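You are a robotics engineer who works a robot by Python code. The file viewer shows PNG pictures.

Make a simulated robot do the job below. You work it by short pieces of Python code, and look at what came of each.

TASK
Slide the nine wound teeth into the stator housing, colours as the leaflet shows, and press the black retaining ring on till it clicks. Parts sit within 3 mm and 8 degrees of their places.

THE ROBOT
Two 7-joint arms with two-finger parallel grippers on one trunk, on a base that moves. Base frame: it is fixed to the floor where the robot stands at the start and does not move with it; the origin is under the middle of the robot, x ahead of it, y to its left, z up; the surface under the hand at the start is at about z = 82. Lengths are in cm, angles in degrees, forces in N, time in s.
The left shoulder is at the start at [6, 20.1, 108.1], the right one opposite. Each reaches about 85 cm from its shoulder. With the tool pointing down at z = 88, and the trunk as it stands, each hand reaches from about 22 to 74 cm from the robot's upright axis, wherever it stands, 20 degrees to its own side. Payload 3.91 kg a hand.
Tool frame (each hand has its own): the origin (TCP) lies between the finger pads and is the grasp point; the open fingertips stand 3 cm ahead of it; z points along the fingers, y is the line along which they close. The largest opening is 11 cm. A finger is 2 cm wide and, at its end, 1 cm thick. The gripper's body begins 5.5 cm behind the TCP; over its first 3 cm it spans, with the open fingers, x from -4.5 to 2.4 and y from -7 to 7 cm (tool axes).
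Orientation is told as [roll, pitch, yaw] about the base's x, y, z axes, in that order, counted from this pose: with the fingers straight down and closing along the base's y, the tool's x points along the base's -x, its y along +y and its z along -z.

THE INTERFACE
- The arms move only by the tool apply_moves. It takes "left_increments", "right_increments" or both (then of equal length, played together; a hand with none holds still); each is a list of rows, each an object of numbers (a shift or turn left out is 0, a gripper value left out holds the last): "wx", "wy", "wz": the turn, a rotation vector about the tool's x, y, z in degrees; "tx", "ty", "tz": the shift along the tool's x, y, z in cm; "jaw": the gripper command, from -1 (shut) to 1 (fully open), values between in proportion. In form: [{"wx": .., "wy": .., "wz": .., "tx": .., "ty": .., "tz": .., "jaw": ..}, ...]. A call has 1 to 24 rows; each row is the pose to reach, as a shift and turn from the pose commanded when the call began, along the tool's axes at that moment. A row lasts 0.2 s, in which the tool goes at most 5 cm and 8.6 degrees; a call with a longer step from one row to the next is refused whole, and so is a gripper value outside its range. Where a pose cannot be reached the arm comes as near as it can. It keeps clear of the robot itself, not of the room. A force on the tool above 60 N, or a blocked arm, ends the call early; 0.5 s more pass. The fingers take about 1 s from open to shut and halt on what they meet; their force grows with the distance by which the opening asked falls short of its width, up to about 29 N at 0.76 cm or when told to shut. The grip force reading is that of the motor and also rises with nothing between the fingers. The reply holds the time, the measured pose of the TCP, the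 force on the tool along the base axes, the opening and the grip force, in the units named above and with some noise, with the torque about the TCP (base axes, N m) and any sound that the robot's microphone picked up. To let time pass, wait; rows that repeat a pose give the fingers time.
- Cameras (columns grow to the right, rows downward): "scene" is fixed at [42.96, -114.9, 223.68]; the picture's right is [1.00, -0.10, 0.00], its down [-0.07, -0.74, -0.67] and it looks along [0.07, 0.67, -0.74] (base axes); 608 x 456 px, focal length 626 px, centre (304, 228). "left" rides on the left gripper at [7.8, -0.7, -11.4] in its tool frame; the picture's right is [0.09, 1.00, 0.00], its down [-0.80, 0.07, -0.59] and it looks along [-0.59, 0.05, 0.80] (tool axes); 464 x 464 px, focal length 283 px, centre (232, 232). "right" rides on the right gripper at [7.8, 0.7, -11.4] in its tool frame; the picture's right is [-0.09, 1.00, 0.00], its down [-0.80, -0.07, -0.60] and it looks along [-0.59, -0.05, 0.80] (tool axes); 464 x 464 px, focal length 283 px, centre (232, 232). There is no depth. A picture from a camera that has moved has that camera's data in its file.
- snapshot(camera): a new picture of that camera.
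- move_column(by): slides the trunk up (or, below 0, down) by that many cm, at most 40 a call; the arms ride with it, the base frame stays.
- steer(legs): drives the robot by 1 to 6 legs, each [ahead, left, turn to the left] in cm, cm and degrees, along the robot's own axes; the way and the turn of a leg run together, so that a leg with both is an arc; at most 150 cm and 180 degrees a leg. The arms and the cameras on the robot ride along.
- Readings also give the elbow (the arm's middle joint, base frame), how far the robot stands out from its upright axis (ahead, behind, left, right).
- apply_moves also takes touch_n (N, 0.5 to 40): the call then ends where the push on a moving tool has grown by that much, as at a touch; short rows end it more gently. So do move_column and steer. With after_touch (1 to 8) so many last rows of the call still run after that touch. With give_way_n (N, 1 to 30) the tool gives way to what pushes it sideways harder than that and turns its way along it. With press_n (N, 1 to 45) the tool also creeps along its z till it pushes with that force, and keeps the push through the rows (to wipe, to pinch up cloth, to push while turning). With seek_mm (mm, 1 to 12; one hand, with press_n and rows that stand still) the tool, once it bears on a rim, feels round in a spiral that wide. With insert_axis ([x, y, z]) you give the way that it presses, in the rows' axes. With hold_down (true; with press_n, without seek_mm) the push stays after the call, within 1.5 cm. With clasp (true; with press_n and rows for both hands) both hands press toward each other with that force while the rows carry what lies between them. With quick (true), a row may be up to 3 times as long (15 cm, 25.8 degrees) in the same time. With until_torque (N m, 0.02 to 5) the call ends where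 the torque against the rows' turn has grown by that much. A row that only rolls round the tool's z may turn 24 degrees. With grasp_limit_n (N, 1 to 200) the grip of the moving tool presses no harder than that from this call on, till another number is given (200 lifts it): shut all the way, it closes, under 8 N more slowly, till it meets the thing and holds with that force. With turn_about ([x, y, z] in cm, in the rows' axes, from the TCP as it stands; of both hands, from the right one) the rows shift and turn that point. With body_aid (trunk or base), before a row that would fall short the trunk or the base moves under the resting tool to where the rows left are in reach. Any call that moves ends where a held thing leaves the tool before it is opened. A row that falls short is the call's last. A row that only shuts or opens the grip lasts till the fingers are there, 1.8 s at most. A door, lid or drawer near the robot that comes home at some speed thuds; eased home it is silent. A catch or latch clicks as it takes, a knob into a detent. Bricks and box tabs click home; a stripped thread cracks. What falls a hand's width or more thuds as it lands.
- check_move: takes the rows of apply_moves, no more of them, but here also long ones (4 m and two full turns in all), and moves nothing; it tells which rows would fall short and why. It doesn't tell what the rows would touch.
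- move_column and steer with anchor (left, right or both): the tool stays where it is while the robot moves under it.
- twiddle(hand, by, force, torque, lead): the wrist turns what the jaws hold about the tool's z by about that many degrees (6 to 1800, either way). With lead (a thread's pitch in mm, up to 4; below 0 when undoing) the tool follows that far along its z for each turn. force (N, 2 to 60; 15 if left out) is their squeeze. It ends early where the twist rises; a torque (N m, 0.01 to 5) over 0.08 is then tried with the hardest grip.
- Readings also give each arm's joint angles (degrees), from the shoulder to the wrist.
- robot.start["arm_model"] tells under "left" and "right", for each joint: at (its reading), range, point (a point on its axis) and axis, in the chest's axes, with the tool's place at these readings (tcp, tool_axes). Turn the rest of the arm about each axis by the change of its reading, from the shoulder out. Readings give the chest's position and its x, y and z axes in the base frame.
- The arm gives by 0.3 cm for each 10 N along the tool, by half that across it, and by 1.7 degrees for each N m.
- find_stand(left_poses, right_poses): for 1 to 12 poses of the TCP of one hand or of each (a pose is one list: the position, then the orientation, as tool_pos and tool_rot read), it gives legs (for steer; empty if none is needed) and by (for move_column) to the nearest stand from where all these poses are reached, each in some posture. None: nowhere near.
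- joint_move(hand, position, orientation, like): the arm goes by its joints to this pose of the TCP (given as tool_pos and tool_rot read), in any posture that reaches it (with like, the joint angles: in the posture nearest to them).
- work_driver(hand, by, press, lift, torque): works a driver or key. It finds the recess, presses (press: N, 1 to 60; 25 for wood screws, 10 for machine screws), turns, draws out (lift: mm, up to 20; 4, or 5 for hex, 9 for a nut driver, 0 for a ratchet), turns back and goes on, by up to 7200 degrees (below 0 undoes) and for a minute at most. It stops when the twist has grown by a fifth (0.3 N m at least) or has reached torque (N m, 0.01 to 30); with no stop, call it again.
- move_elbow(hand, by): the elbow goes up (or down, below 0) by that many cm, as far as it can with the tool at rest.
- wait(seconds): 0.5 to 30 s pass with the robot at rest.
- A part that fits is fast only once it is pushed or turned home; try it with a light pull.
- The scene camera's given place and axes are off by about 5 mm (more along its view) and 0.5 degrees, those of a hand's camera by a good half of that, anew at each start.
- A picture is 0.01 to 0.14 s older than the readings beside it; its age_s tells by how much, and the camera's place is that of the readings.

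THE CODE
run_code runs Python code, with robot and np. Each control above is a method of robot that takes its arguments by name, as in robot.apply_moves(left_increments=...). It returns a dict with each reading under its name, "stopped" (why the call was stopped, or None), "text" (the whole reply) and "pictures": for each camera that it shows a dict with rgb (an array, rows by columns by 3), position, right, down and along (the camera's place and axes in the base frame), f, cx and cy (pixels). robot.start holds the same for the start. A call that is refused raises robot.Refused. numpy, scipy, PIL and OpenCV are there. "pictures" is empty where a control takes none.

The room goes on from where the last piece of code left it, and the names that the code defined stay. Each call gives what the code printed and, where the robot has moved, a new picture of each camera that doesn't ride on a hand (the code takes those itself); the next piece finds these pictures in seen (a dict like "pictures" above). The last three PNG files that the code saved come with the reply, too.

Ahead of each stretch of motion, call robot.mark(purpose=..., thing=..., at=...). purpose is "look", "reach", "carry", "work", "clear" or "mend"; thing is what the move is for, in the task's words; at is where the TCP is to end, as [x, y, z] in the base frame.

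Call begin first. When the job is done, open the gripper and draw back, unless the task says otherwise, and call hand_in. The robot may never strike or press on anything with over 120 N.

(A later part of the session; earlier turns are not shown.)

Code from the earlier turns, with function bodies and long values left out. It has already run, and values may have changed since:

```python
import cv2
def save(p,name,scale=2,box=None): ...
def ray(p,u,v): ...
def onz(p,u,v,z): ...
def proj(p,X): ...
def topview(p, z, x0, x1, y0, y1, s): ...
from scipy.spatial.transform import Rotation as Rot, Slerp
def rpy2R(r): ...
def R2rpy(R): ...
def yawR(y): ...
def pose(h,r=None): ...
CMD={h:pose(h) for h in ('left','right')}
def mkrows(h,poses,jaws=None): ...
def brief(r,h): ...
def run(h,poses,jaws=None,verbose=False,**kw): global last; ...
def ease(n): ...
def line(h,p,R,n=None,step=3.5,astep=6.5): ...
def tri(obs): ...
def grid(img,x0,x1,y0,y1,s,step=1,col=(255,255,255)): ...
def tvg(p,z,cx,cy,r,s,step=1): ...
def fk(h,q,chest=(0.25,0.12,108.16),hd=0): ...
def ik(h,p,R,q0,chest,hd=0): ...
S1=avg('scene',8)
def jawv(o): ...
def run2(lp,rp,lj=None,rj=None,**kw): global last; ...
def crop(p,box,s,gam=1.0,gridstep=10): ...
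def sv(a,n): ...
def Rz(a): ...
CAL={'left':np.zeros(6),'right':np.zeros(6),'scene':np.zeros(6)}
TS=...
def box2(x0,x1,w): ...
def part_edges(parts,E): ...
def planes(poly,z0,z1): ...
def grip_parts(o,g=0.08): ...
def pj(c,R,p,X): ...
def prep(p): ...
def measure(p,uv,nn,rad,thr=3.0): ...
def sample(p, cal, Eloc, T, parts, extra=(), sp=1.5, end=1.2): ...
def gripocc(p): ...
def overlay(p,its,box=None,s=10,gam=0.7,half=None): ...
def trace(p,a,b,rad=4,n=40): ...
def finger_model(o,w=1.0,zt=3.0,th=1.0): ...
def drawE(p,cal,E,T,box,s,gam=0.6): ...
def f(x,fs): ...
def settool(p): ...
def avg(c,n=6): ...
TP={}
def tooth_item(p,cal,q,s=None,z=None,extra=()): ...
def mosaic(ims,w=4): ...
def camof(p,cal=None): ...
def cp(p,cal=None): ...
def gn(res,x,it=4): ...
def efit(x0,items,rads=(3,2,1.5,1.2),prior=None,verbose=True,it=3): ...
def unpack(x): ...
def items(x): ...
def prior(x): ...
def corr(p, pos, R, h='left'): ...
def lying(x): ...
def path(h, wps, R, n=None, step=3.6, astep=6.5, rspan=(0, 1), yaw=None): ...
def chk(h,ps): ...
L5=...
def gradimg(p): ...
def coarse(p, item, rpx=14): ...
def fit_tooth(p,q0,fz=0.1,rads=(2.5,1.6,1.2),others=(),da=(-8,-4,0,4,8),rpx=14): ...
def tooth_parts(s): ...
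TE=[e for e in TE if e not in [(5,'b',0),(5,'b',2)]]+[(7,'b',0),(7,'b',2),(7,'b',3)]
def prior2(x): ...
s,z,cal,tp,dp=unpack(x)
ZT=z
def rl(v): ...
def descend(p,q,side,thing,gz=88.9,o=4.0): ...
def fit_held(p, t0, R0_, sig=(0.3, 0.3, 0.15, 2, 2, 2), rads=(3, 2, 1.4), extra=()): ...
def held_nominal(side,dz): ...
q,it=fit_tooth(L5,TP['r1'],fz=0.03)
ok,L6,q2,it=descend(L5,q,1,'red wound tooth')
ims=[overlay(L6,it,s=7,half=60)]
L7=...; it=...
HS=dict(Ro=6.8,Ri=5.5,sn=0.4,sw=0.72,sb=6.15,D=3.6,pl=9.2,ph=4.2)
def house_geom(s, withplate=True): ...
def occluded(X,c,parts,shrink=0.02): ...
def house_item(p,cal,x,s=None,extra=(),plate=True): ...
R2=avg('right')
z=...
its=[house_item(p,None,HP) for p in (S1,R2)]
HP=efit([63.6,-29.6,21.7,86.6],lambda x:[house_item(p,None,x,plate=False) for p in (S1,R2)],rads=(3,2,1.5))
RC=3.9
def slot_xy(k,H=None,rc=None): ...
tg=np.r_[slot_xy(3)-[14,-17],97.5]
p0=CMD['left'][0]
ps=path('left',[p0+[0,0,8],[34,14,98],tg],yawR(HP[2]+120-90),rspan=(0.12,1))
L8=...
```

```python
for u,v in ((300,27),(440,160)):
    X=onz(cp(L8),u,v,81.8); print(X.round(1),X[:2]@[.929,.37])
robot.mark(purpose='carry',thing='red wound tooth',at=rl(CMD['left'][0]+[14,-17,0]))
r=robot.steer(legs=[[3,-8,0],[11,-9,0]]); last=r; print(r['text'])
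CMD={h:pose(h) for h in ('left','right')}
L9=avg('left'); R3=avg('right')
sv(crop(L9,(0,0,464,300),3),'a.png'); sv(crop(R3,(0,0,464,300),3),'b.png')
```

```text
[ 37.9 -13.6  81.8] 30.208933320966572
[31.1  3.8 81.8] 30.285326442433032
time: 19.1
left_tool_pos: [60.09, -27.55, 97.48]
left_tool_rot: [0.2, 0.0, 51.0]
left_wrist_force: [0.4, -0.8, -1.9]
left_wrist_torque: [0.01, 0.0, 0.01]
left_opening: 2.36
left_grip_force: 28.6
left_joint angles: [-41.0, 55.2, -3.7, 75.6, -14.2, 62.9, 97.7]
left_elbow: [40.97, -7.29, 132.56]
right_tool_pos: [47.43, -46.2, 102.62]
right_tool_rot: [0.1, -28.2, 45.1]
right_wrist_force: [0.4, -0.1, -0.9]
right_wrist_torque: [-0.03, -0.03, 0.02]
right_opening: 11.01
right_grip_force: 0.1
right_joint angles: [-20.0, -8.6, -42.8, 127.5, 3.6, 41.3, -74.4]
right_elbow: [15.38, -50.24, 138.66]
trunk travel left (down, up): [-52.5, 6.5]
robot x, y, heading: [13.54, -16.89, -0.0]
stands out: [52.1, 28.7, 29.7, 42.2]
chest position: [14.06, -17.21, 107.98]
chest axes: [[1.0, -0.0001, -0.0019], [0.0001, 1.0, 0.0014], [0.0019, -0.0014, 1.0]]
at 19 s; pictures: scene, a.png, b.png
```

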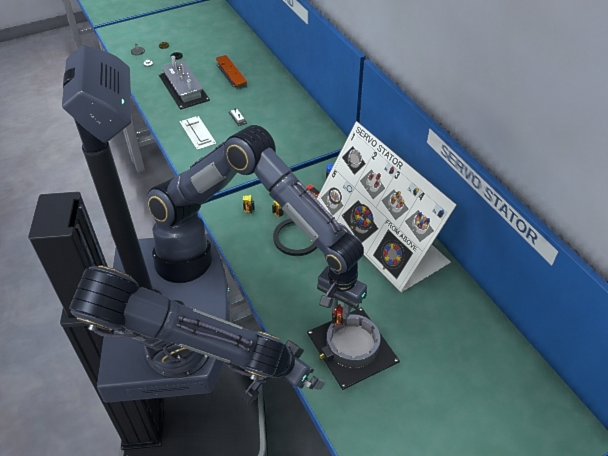

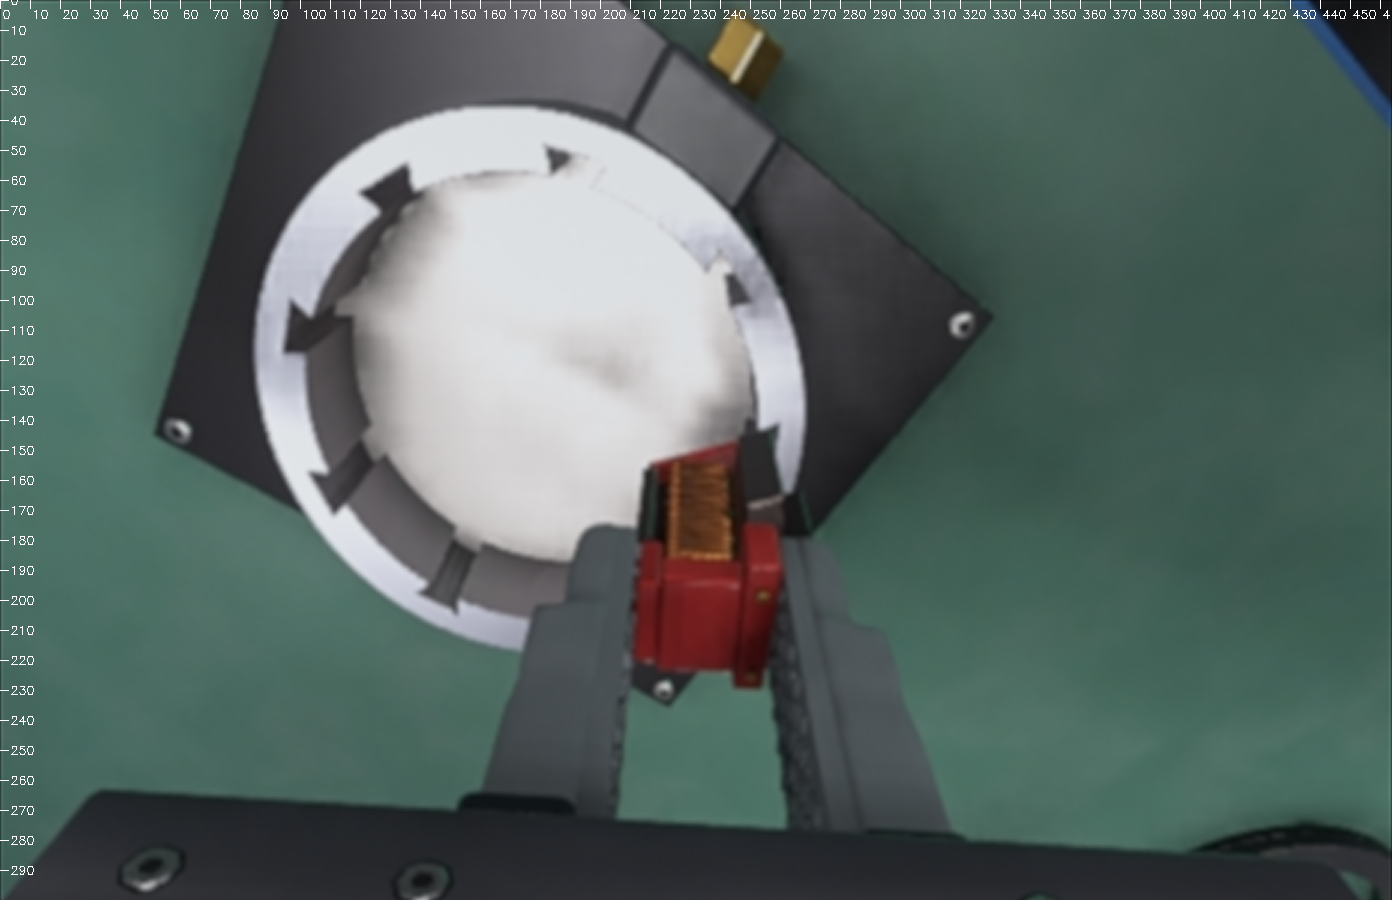

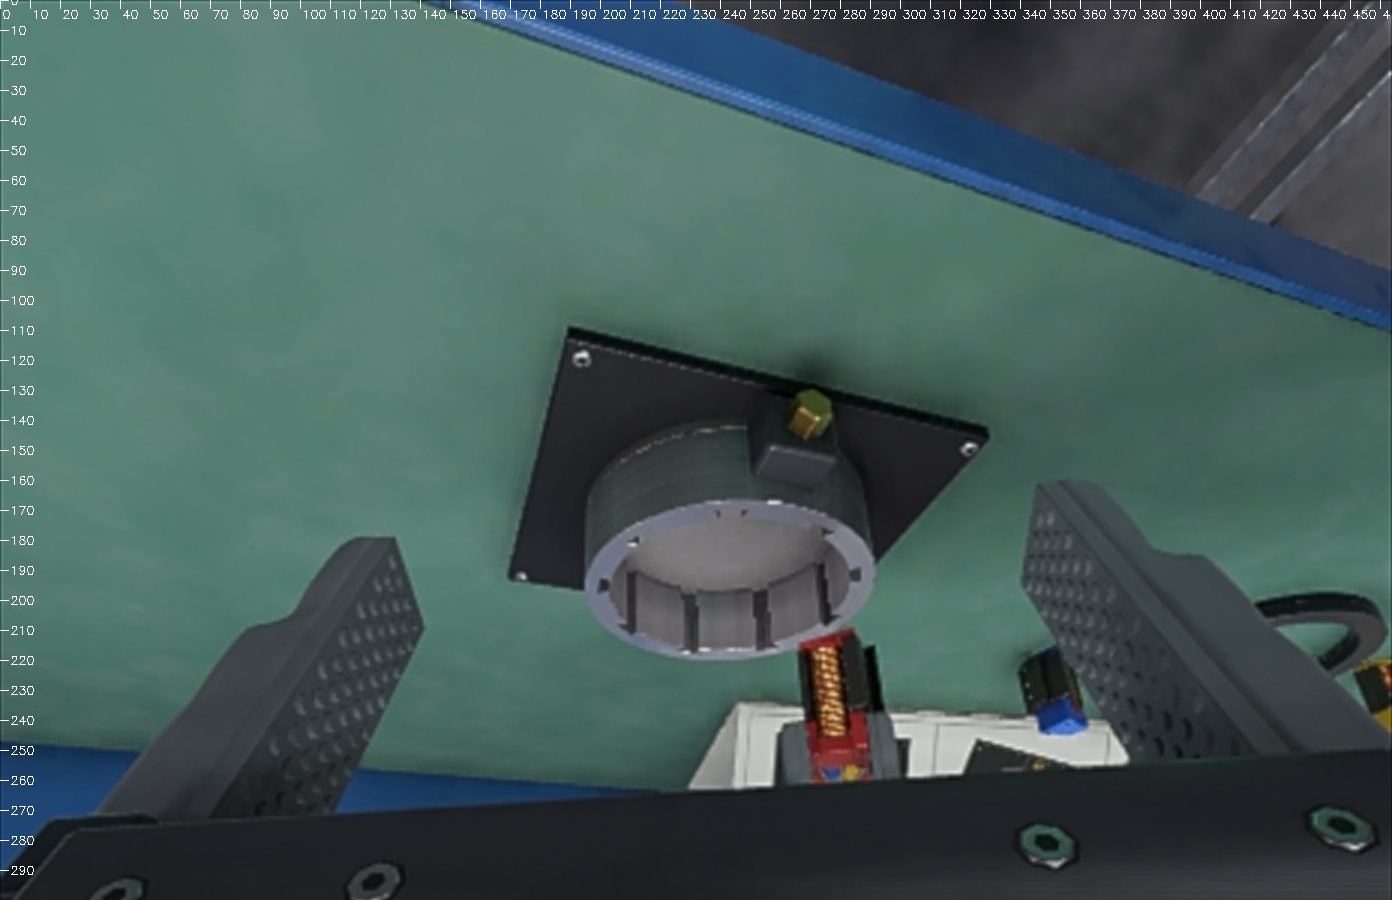

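```python
def held_world(p,HT): 
    t,Rt=p['tool']['left']; return (t+Rt@HT[0],Rt@HT[1])
HT,it9=fit_held(L9,*held_nominal(1,7.03)); print(HT[0])
HK=['Ro','Ri','sn','sw','sb','D']
def items(x):
    s=dict(HS); s.update(zip(HK,x[4:10])); dp=x[10:].reshape(-1,6)
    ex=[(held_world(L9,HT),tooth_parts(TS))]
    return [house_item(L9,CAL['left']+dp[0],x,s,ex,False),house_item(R3,CAL['right']+dp[1],x,s,ex,False),house_item(R2,CAL['right']+dp[2],x,s,(),False)]
x=np.r_[HP,[HS[k] for k in HK],np.zeros(18)]
x=efit(x,items,rads=(5,3,2,1.5,1.2),prior=lambda x:np.r_[x[10:]/np.r_[[0.01]*6,[0.1]*12],(x[4:10]-[HS[k] for k in HK])/0.3])
print(x[:10].round(2),x[10:].reshape(-1,6).round(2),efit.sd[:10].round(2))
its=items(x)
sv(overlay(L9,its+it9,box=(75,25,285,235),s=6,gam=1),'a.png')
sv(overlay(R3,its+[(R3,its[1][1],it9[0][2],it9[0][3],it9[0][4],())],box=(185,155,305,265),s=10),'b.png')
```

```text
median err px 0.3 n 162
held delta [-0.05 -0.04  0.13 -1.86 -2.27 -1.73] sd [0.03 0.01 0.06 0.16 0.18 0.27]
[-0.22846964  0.11549913  7.15320401]
median err px 0.16 n 1323
[ 63.33 -29.98  21.88  87.     6.81   5.63   0.41   0.63   6.1    3.7 ] [[-0.    0.    0.   -0.   -0.    0.  ]
 [ 0.1   0.01 -0.01 -0.01  0.06 -0.01]
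 [-0.06 -0.01 -0.04 -0.01 -0.04 -0.01]] [0.02 0.01 0.05 0.05 0.01 0.01 0.01 0.01 0.01 0.02]
at 19 s; pictures: a.png, b.png
```

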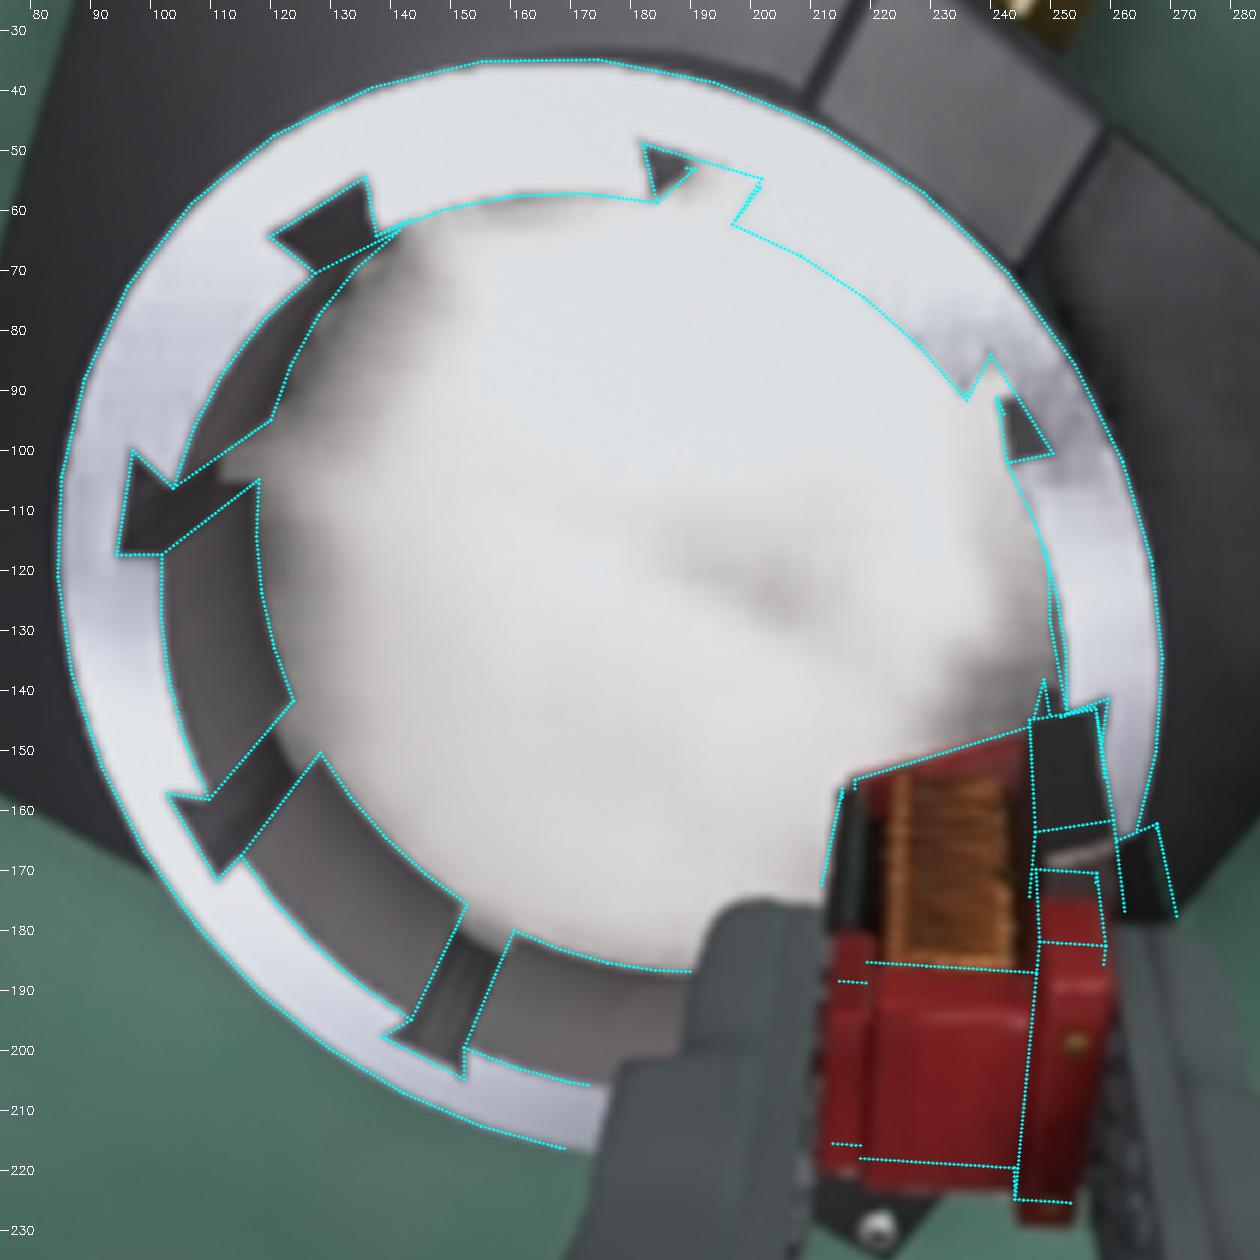

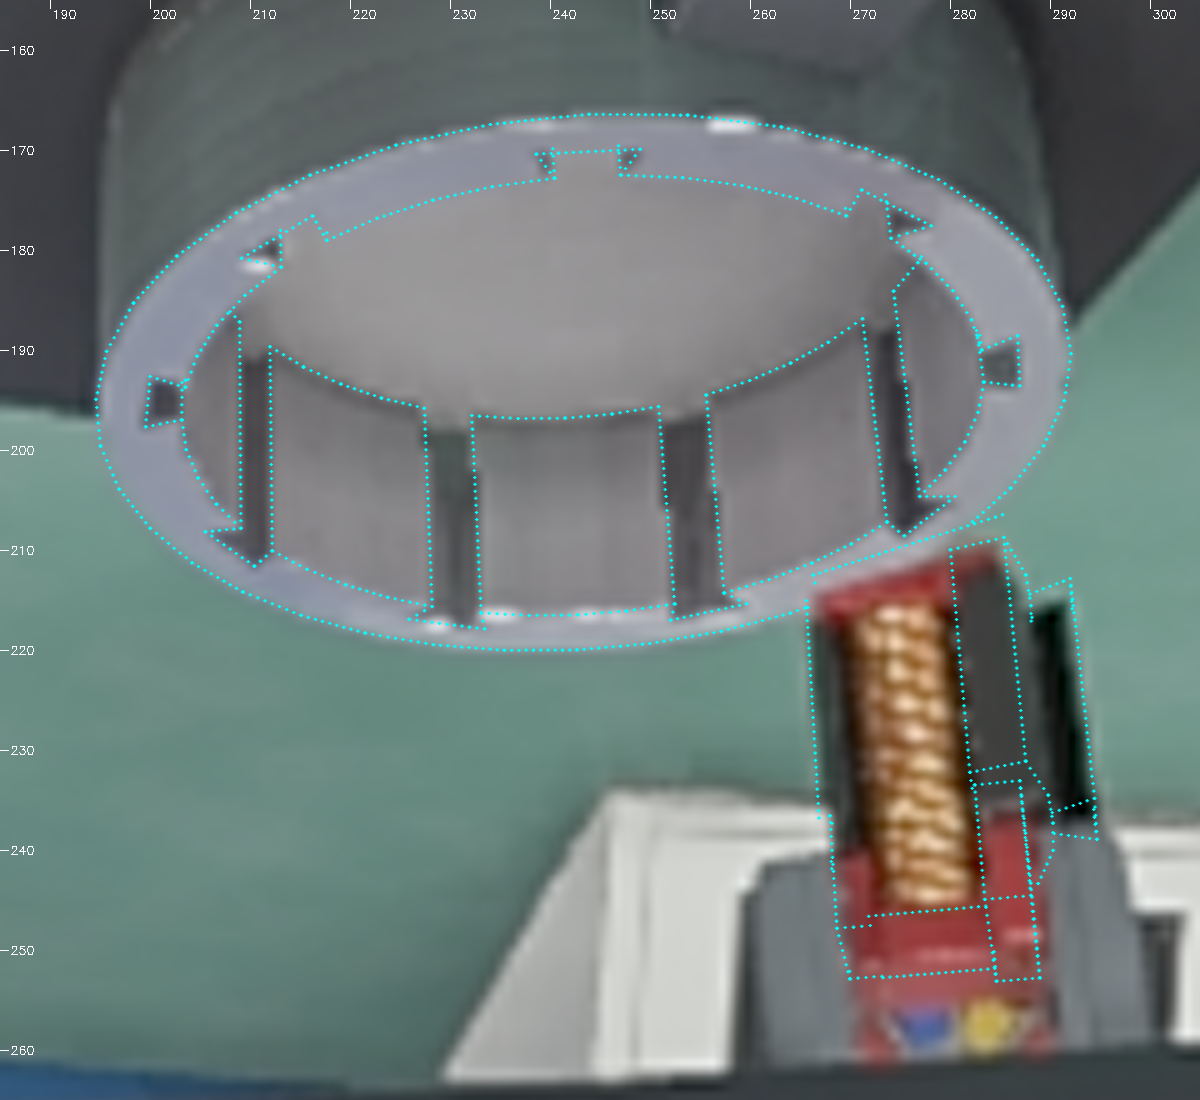

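```python
HS.update(zip(HK,x[4:10])); HP=x[:4].copy(); dR3=x[16:22].copy()
def fit_held2(ps,t0,R0_,sig=(0.3,0.05,0.3,0.3,1,1),rads=(2.5,1.8,1.3),extra=(),s=None,edges=None):
    parts=tooth_parts(s or TS); E=part_edges(parts,edges or TE); t,Rt=ps[0][0]['tool']['left']; piv=np.array([0,0,4.6])
    def loc(x):
        R=cv2.Rodrigues(np.radians(x[3:]))[0]@R0_; return t0+R0_@piv-R@piv+x[:3],R
    def it(x):
        a,b=loc(x); return [(p,cal,E,(t+Rt@a,Rt@b),parts,list(extra)+([((t,Rt),grip_parts(ps[0][0]['open']))] if p['cam']!='left' else [])) for p,cal in ps]
    x=efit(np.zeros(6),it,rads=rads,prior=lambda x:x/np.array(sig)*3)
    print('held delta',x.round(2),'sd',efit.sd.round(2),'origin',loc(x)[0].round(2))
    return loc(x),it(x)
t0,R0_=held_nominal(1,6.8); t0[0]=-0.07
HT,it=fit_held2([(L9,None),(R3,CAL['right']+dR3)],t0,R0_)
sv(np.hstack([overlay(L9,it,box=(195,130,285,240),s=9,gam=0.6),overlay(R3,it,box=(250,195,310,265),s=990/70,gam=0.6)[:990]]),'a.png')
HT7,it=fit_held2([(L7,None)],*HT,sig=(.3,.05,.02,.3,.2,1))
HT8,it=fit_held2([(L8,None)],*HT,sig=(.3,.05,.02,.3,.2,1))
```

```text
median err px 0.46 n 324
held delta [-0.06 -0.01 -0.01  0.02  0.12 -0.26] sd [0.01 0.   0.02 0.06 0.12 0.16] origin [-0.12 -0.01  6.79]
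median err px 0.42 n 198
held delta [ 0.04 -0.01  0.   -0.   -0.   -0.17] sd [0.01 0.   0.   0.06 0.04 0.16] origin [-0.08 -0.02  6.79]
median err px 0.54 n 209
held delta [ 0.02 -0.01  0.    0.03 -0.01 -0.21] sd [0.01 0.   0.   0.06 0.04 0.16] origin [-0.1  -0.02  6.79]
at 19 s; pictures: a.png
```

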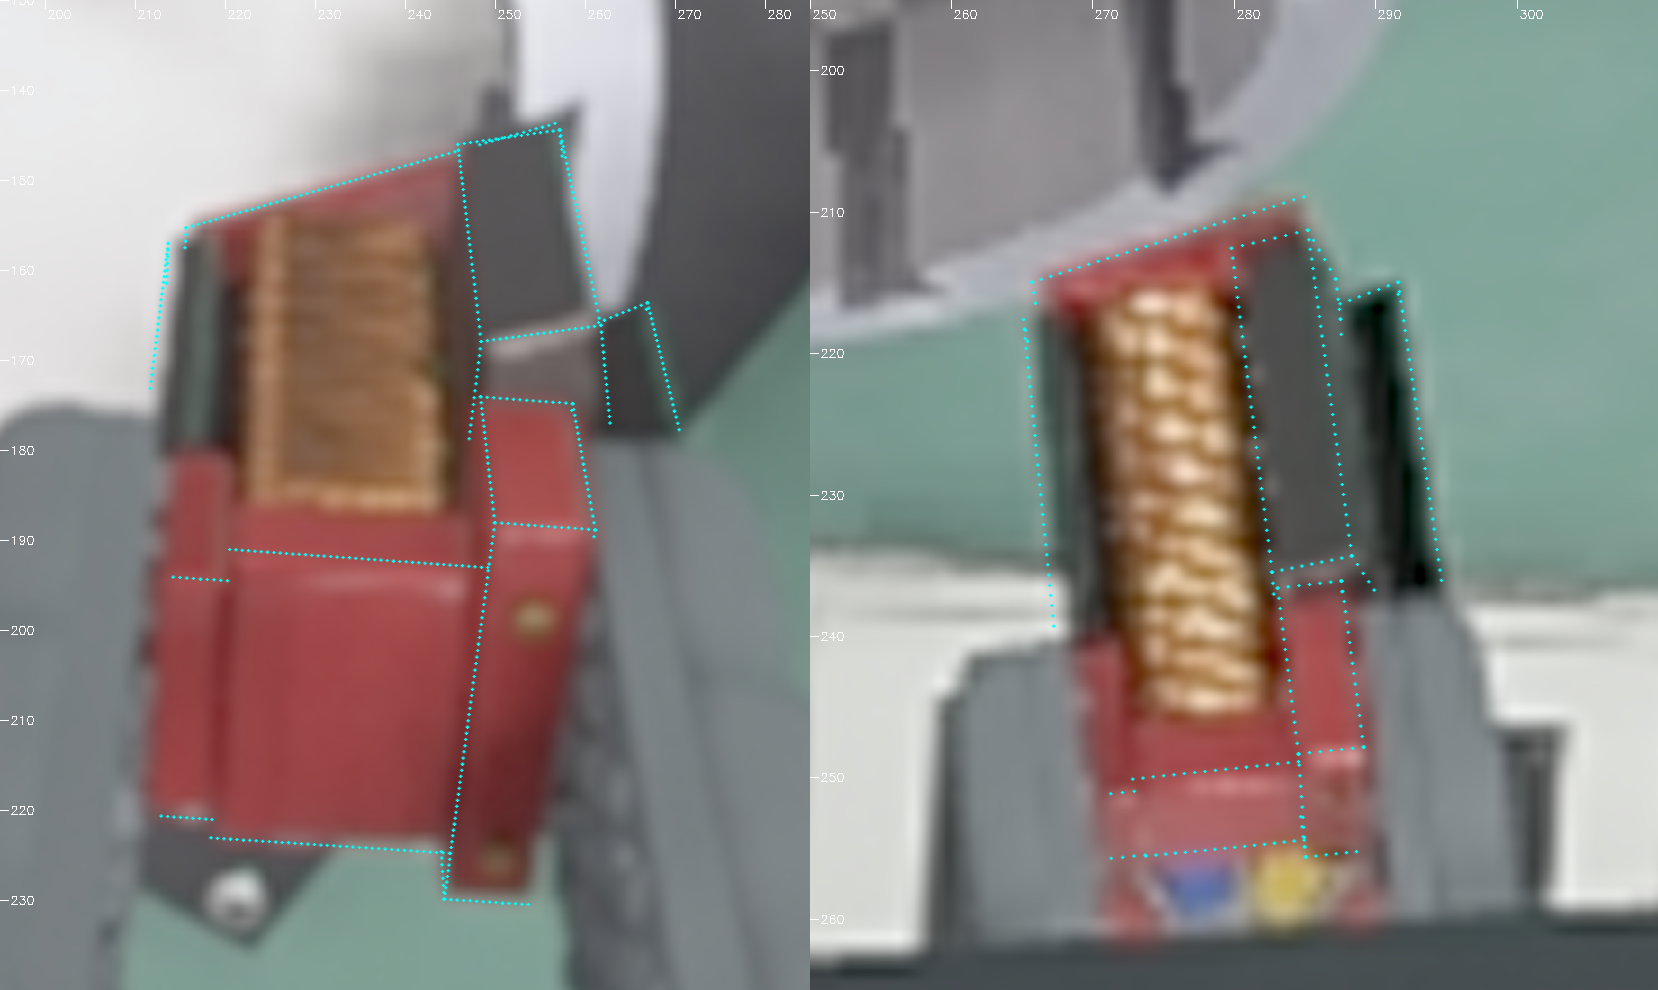

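```python
HT=(np.array([-0.10,-0.02,6.79]),HT[1]); ZT=81.95; RC=3.97
def tool_for(H,k,zb,HT,rc=None):
    Rw=Rz(H[2]+40*k); Rt=Rw@HT[1].T
    return np.r_[slot_xy(k,H,rc),zb]-Rt@HT[0],Rt
PLACED={}
def placed_occ(H): return [((np.r_[slot_xy(k,H),H[3]-HS['D']],Rz(H[2]+40*k)),tooth_parts(TS)) for k in PLACED]
def fit_house(p,H0,HT=None,rads=(3,2,1.3),fz=0.05,held_pic=None):
    ex=placed_occ(H0); hp=held_pic or p
    if HT is not None: ex=ex+[(held_world(hp,HT),tooth_parts(TS))]
    if p['cam']!='left' and held_pic: ex=ex+[(hp['tool']['left'],grip_parts(hp['open']))]
    E,parts=house_geom(HS,False)
    it=lambda x:[(p,None,E,(np.array([x[0],x[1],x[3]]),Rz(x[2])),parts,ex)]
    x=efit(H0,it,rads=rads,prior=lambda x:np.array([(x[3]-H0[3])/fz]))
    print('house',x.round(2),'sd',efit.sd.round(2))
    return x,it(x)
def offs(p,H,k,HT):
    t,R=held_world(p,HT); Rw=Rz(H[2]+40*k); d=Rw.T@(t-np.r_[slot_xy(k,H),H[3]]); a=Rot.from_matrix(Rw.T@R).as_rotvec(degrees=True)
    print('tooth vs slot: radial,tangential,foot above rim',d.round(2),'angles',a.round(1)); return d,a
def held_item(p,HT,hp=None,cal=None):
    parts=tooth_parts(TS); return (p,cal,part_edges(parts,TE),held_world(hp or p,HT),parts,())
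offs(L9,HP,3,HT)
pc,Rc=corr(L9,*tool_for(HP,3,HP[3]+0.3,HT))
robot.mark(purpose='carry',thing='red wound tooth',at=rl(pc))
r=run('left',line('left',pc,Rc,n=3))
L10=avg('left'); R4=avg('right')
H,it=fit_house(L10,HP,HT); offs(L10,H,3,HT)
H2,it2=fit_house(R4,HP,HT,held_pic=L10); offs(L10,H2,3,HT)
sv(overlay(L10,it+[held_item(L10,HT)],box=(75,25,300,250),s=5,gam=.8),'a.png')
sv(np.hstack([crop(L10,(225,130,285,200),12,.6),crop(R4,(255,175,305,233.4),14.4,.6)[:840]]),'b.png')
```

```text
tooth vs slot: radial,tangential,foot above rim [0.16 0.1  3.72] angles [-0.1 -0.2 -0.3]
t 20.1 stop None pos [60.23, -27.59, 94.1] rot [0.2, 0.0, 51.1] F [0.2, 0.1, -2.6] T [-0.01, -0.03, 0.01] open 2.36 grip 29.2 q [-40.2, 58.2, -4.3, 76.9, -14.5, 58.3, 97.8]
median err px 0.17 n 868
house [ 63.47 -29.83  21.8   87.03] sd [0.   0.   0.04 0.01]
tooth vs slot: radial,tangential,foot above rim [ 0.07 -0.01  0.27] angles [-0.  -0.1 -0.4]
median err px 0.17 n 308
house [ 63.35 -30.08  21.68  86.97] sd [0.03 0.02 0.16 0.02]
tooth vs slot: radial,tangential,foot above rim [ 0.13 -0.27  0.34] angles [-0.  -0.1 -0.3]
at 20 s; pictures: scene, a.png, b.png
```

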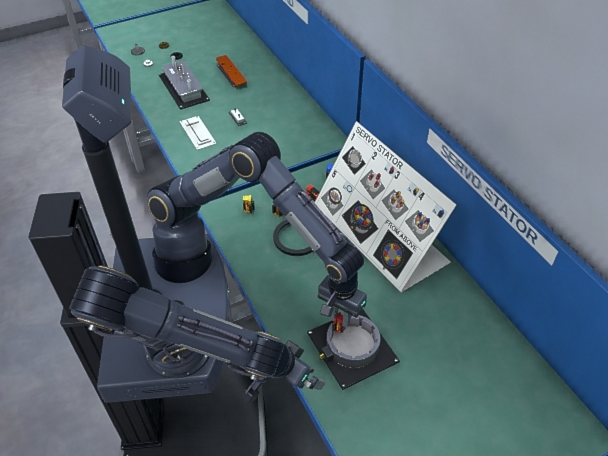

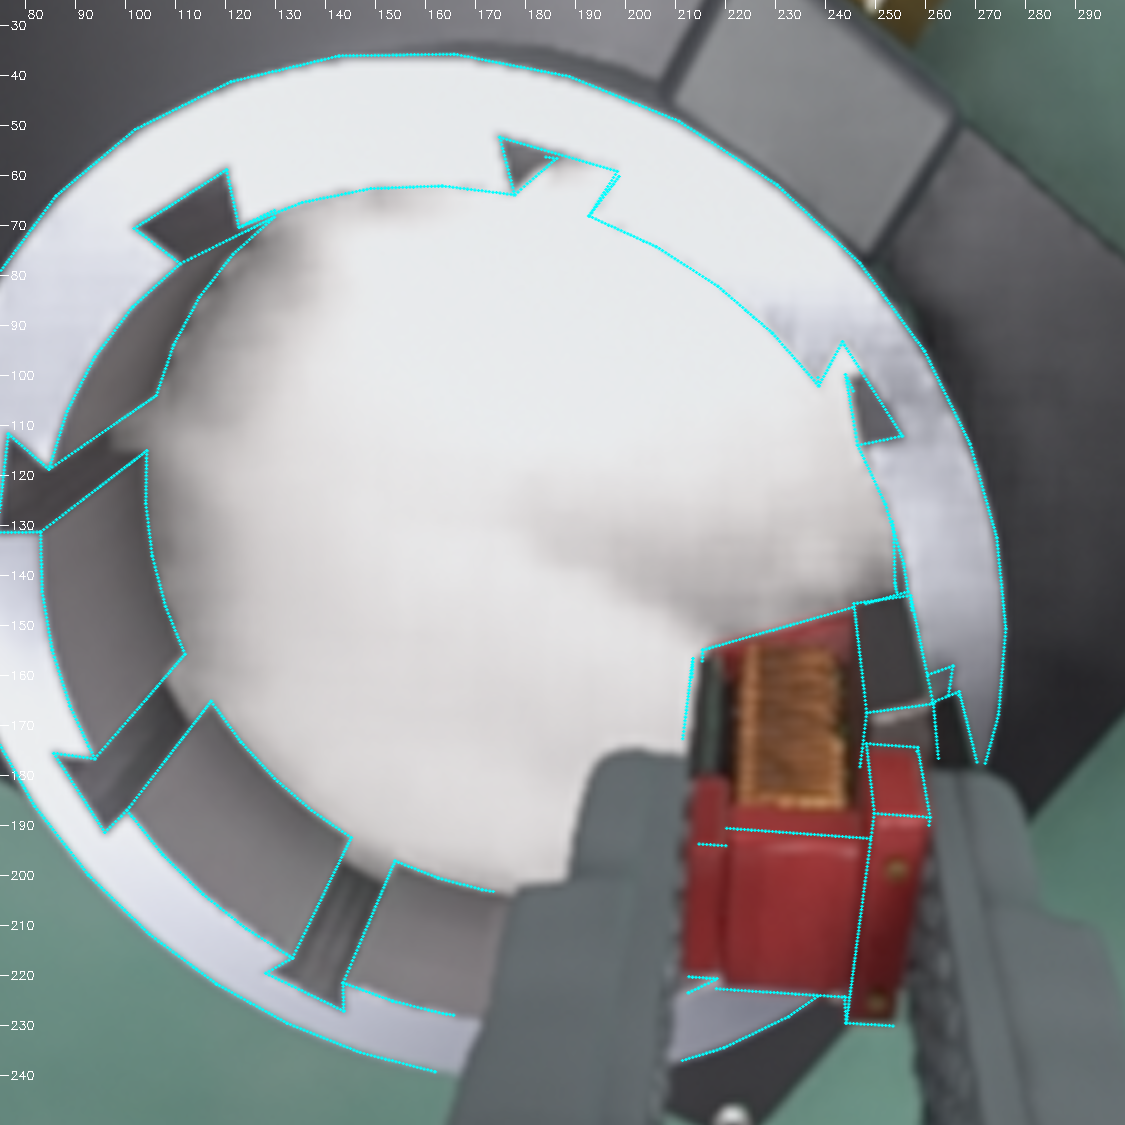

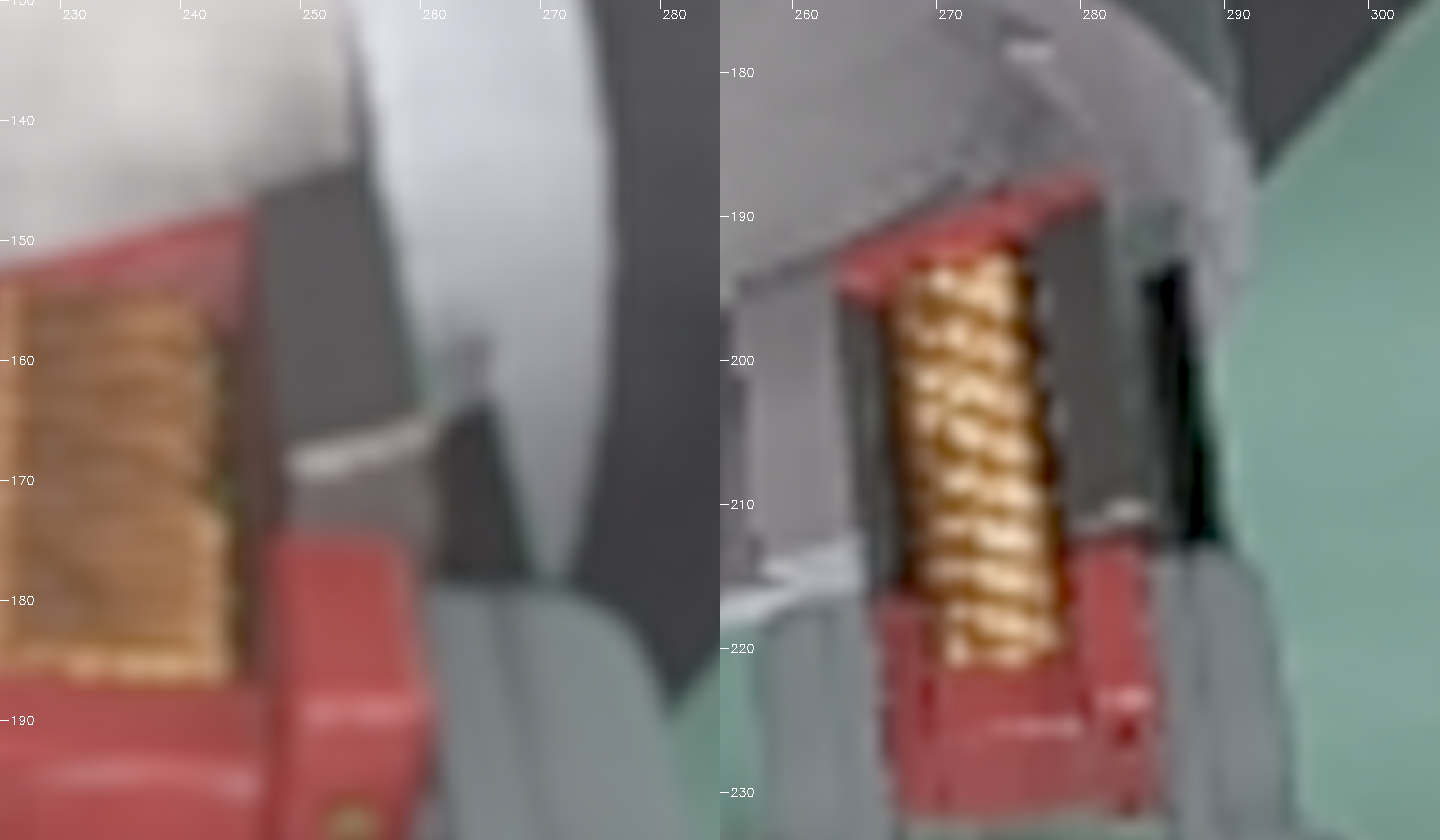

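```python
def slide(p,H,k,HT,thing,touch=6,over=0.25):
    pc,Rc=corr(p,*tool_for(H,k,H[3]-HS['D']-over,HT)); p0=CMD['left'][0]; dz=p0[2]-pc[2]
    zs=[0.1,0.35,0.65,1.0]+list(np.linspace(1.0,dz,8)[1:])
    ps=[(np.r_[pc[:2],p0[2]-z],Rc) for z in zs]
    robot.mark(purpose='work',thing=thing,at=rl(pc+[0,0,over]))
    z0=last['left_tool_pos'][2]
    r=run('left',ps,touch_n=touch)
    print('went down',round(z0-r['left_tool_pos'][2],2),'of',round(dz-over,2)); 
    print([l for l in r['text'].split('\n') if 'sound' in l.lower() or 'heard' in l.lower() or 'click' in l.lower()])
    return r
r=slide(L10,H,3,HT,'red wound tooth'); print(r['text'])
L11=avg('left'); R5=avg('right')
H,it=fit_house(L11,H,HT); offs(L11,H,3,HT)
sv(overlay(L11,it+[held_item(L11,HT)],box=(45,25,320,280),s=4,gam=.8),'a.png')
sv(crop(R5,(190,145,310,235),10,.7),'b.png')
```

```text
t 21.7 stop stopped in row 5 (left hand): the force on the tool changed by as much as was asked; the commanded pose now lies on the row's line, as far along as the tool got pos [60.32, -27.54, 93.49] rot [0.0, -0.1, 51.8] F [-1.1, 0.6, -1.6] T [-0.01, 0.0, 0.01] open 2.36 grip 28.6 q [-40.1, 58.9, -4.5, 77.0, -14.3, 57.2, 98.3]
went down 0.61 of 3.97
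[]
time: 21.7
left_tool_pos: [60.32, -27.54, 93.49]
left_tool_rot: [0.0, -0.1, 51.8]
left_wrist_force: [-1.1, 0.6, -1.6]
left_wrist_torque: [-0.01, 0.0, 0.01]
left_opening: 2.36
left_grip_force: 28.6
left_joint angles: [-40.1, 58.9, -4.5, 77.0, -14.3, 57.2, 98.3]
left_elbow: [42.07, -8.4, 131.06]
right_tool_pos: [47.38, -46.17, 102.65]
right_tool_rot: [0.1, -28.2, 45.1]
right_wrist_force: [0.5, -0.4, -0.3]
right_wrist_torque: [-0.04, 0.01, 0.0]
right_opening: 11.01
right_grip_force: 0.0
right_joint angles: [-20.0, -8.6, -42.8, 127.5, 3.5, 41.3, -74.3]
right_elbow: [15.38, -50.24, 138.66]
left joints allow a turn about the tool's z of: [300.0, -110.0]
trunk travel left (down, up): [-52.5, 6.5]
robot x, y, heading: [13.53, -16.88, -0.0]
stands out: [52.3, 28.7, 29.7, 42.1]
chest position: [14.01, -17.19, 107.97]
chest axes: [[1.0, -0.0001, -0.0015], [0.0001, 1.0, 0.0012], [0.0015, -0.0012, 1.0]]
stopped in row 5 (left hand): the force on the tool changed by as much as was asked; the commanded pose now lies on the row's line, as far along as the tool got
median err px 0.19 n 905
house [ 63.3  -29.82  21.84  87.11] sd [0.   0.   0.04 0.01]
tooth vs slot: radial,tangential,foot above rim [-0.08  0.   -0.41] angles [0.1 0.  0.3]
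at 22 s; pictures: scene, a.png, b.png
```

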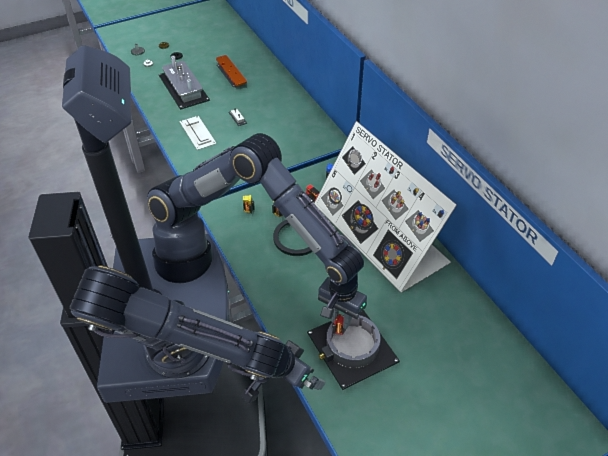

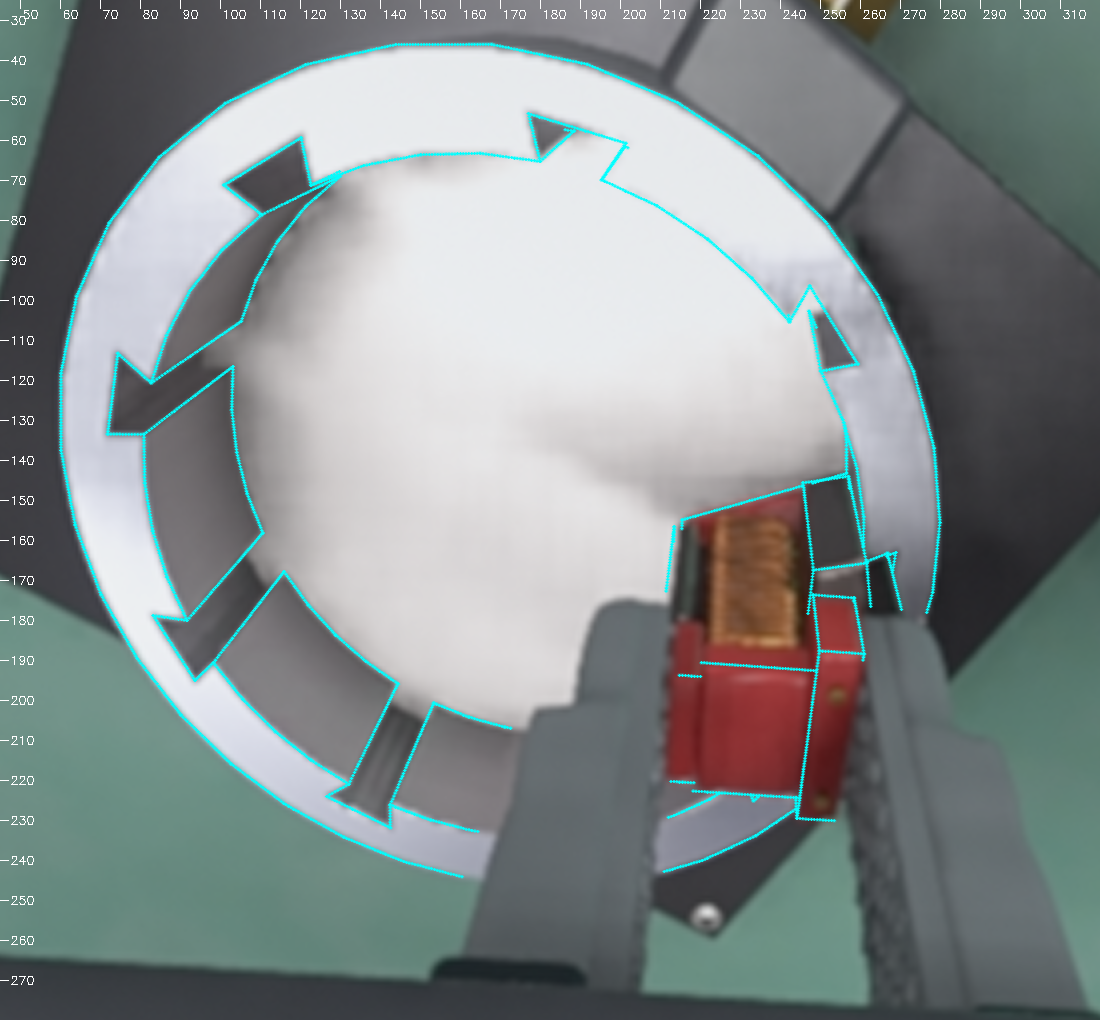

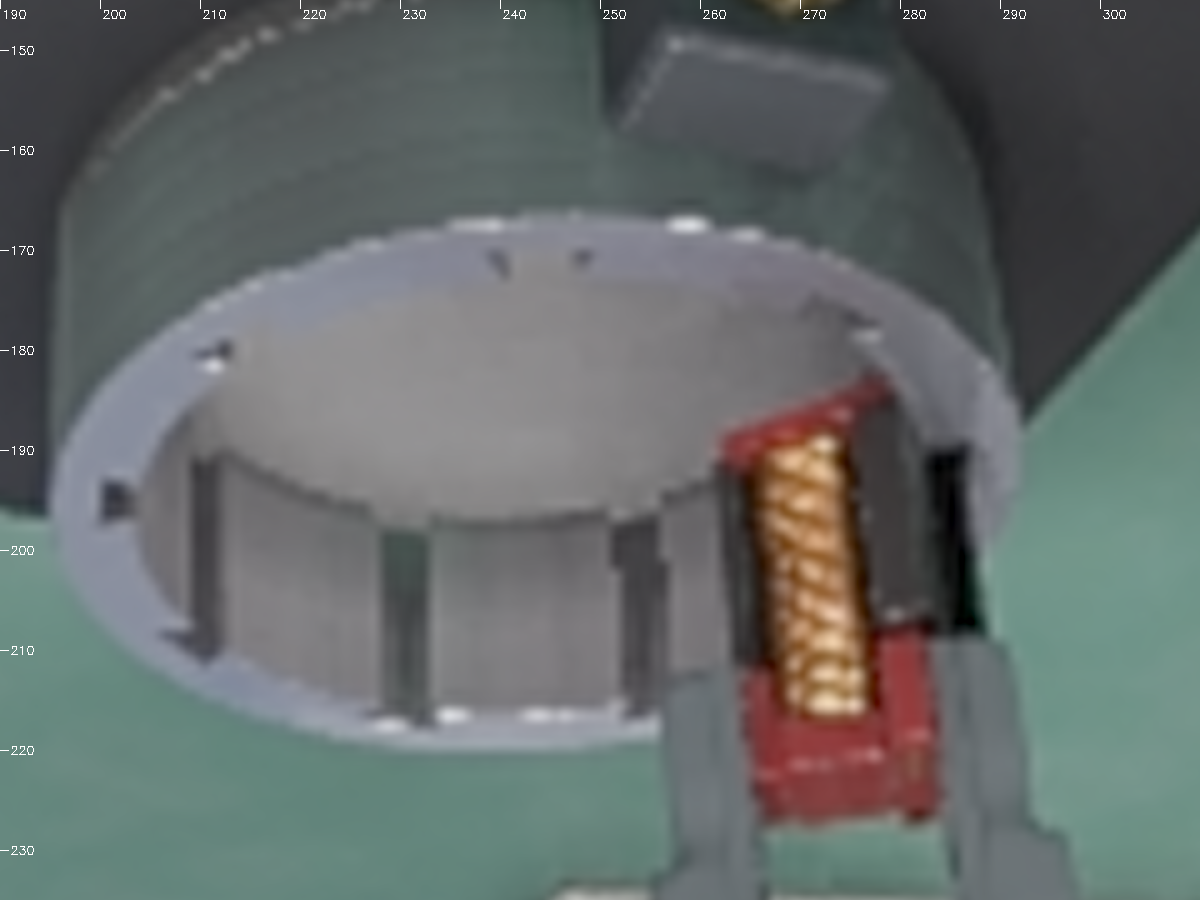

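```python
sv(np.hstack([crop(L11,(245,145,285,185),20,.6),overlay(L11,it+[held_item(L11,HT)],box=(245,145,285,185),s=20,gam=.6)]),'a.png')
_,it3=fit_held2([(L11,None)],*HT,sig=(.3,.05,.02,.3,.2,1))
```

```text
median err px 0.5 n 198
held delta [-0.   -0.01  0.    0.03 -0.01 -0.04] sd [0.01 0.   0.   0.06 0.04 0.16] origin [-0.1  -0.03  6.79]
at 22 s; pictures: a.png
```

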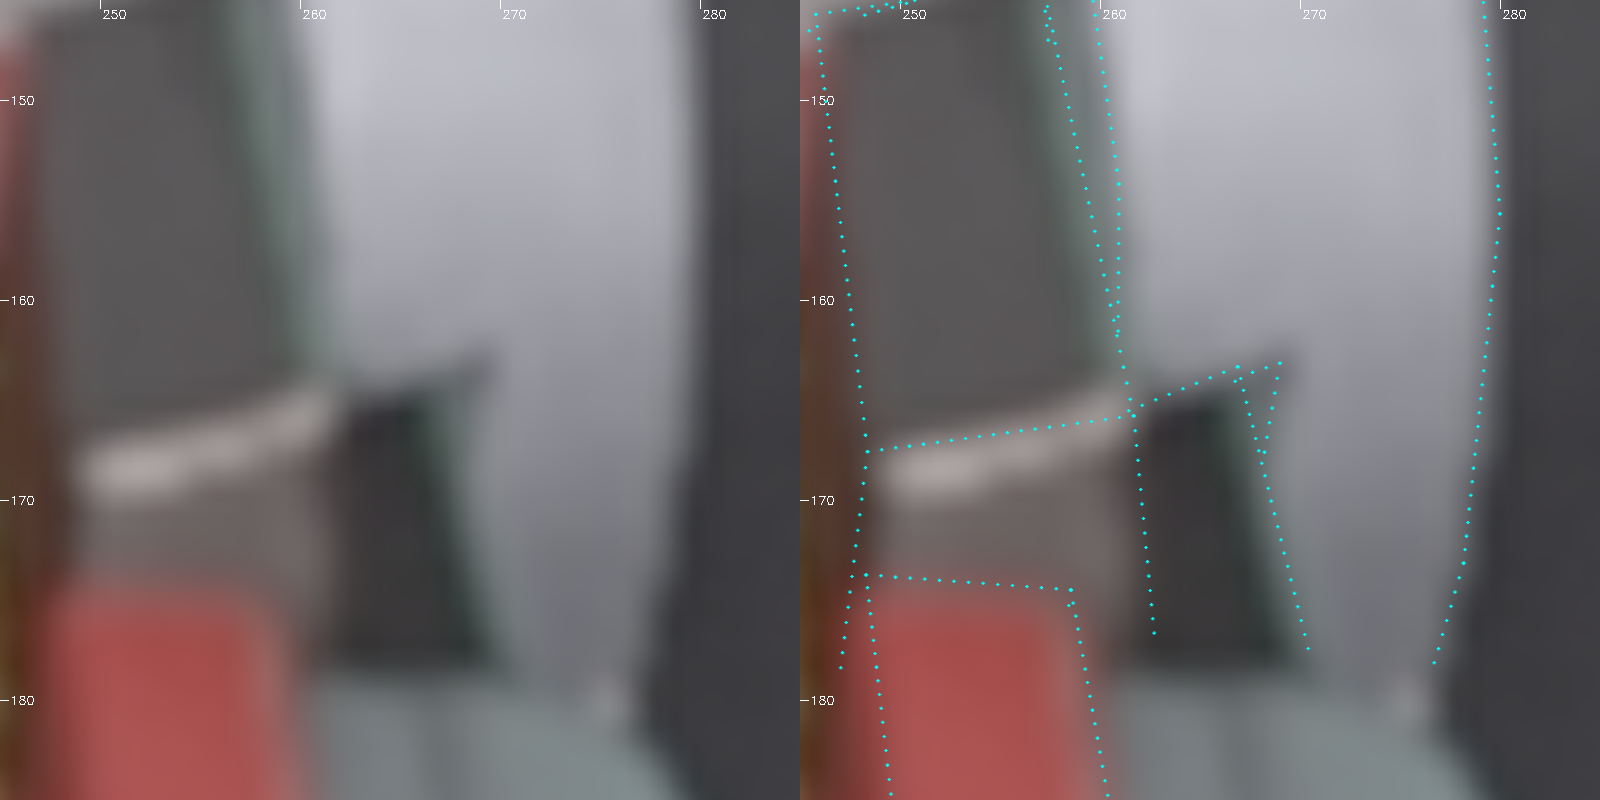

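```python
RC=4.03
def slide(p,H,k,HT,thing,touch=6,over=0.25,purpose='work'):
    pc,Rc=corr(p,*tool_for(H,k,H[3]-HS['D']-over,HT)); p0=CMD['left'][0]; dz=p0[2]-pc[2]
    foot=held_world(p,HT)[0][2]-H[3]
    zs=([-0.03,0.0,0.15,0.4] if foot<-0.2 else [0.05,0.25,0.55,0.9])
    zs=zs+list(np.linspace(zs[-1],dz,8)[1:])
    ps=[(np.r_[pc[:2],p0[2]-z],Rc) for z in zs]
    robot.mark(purpose=purpose,thing=thing,at=rl(pc+[0,0,over]))
    z0=last['left_tool_pos'][2]
    r=run('left',ps,touch_n=touch)
    print('went down',round(z0-r['left_tool_pos'][2],2),'of',round(dz-over,2)); 
    print([l for l in r['text'].split('\n') if 'sound' in l.lower() or 'heard' in l.lower() or 'click' in l.lower()])
    return r
r=slide(L11,H,3,HT,'red wound tooth')
L12=avg('left'); R6=avg('right')
H,it=fit_house(L12,H,HT); offs(L12,H,3,HT)
sv(overlay(L12,it+[held_item(L12,HT)],box=(25,25,320,280),s=4,gam=.8),'a.png')
sv(crop(R6,(190,145,310,235),10,.7),'b.png')
```

```text
t 24.8 stop stopped in row 11 (left hand): the force on the tool changed by as much as was asked; the commanded pose now lies on the row's line, as far along as the tool got pos [60.19, -27.48, 90.31] rot [-0.1, -0.2, 51.8] F [0.5, -1.3, -1.0] T [0.01, 0.01, -0.01] open 2.36 grip 29.1 q [-39.5, 61.9, -5.1, 78.1, -14.5, 53.0, 98.4]
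went down 3.18 of 3.29
[]
median err px 0.24 n 1139
house [ 63.32 -29.92  21.87  86.93] sd [0.   0.   0.03 0.  ]
tooth vs slot: radial,tangential,foot above rim [-0.03 -0.04 -3.61] angles [0.  0.  0.2]
at 25 s; pictures: scene, a.png, b.png
```

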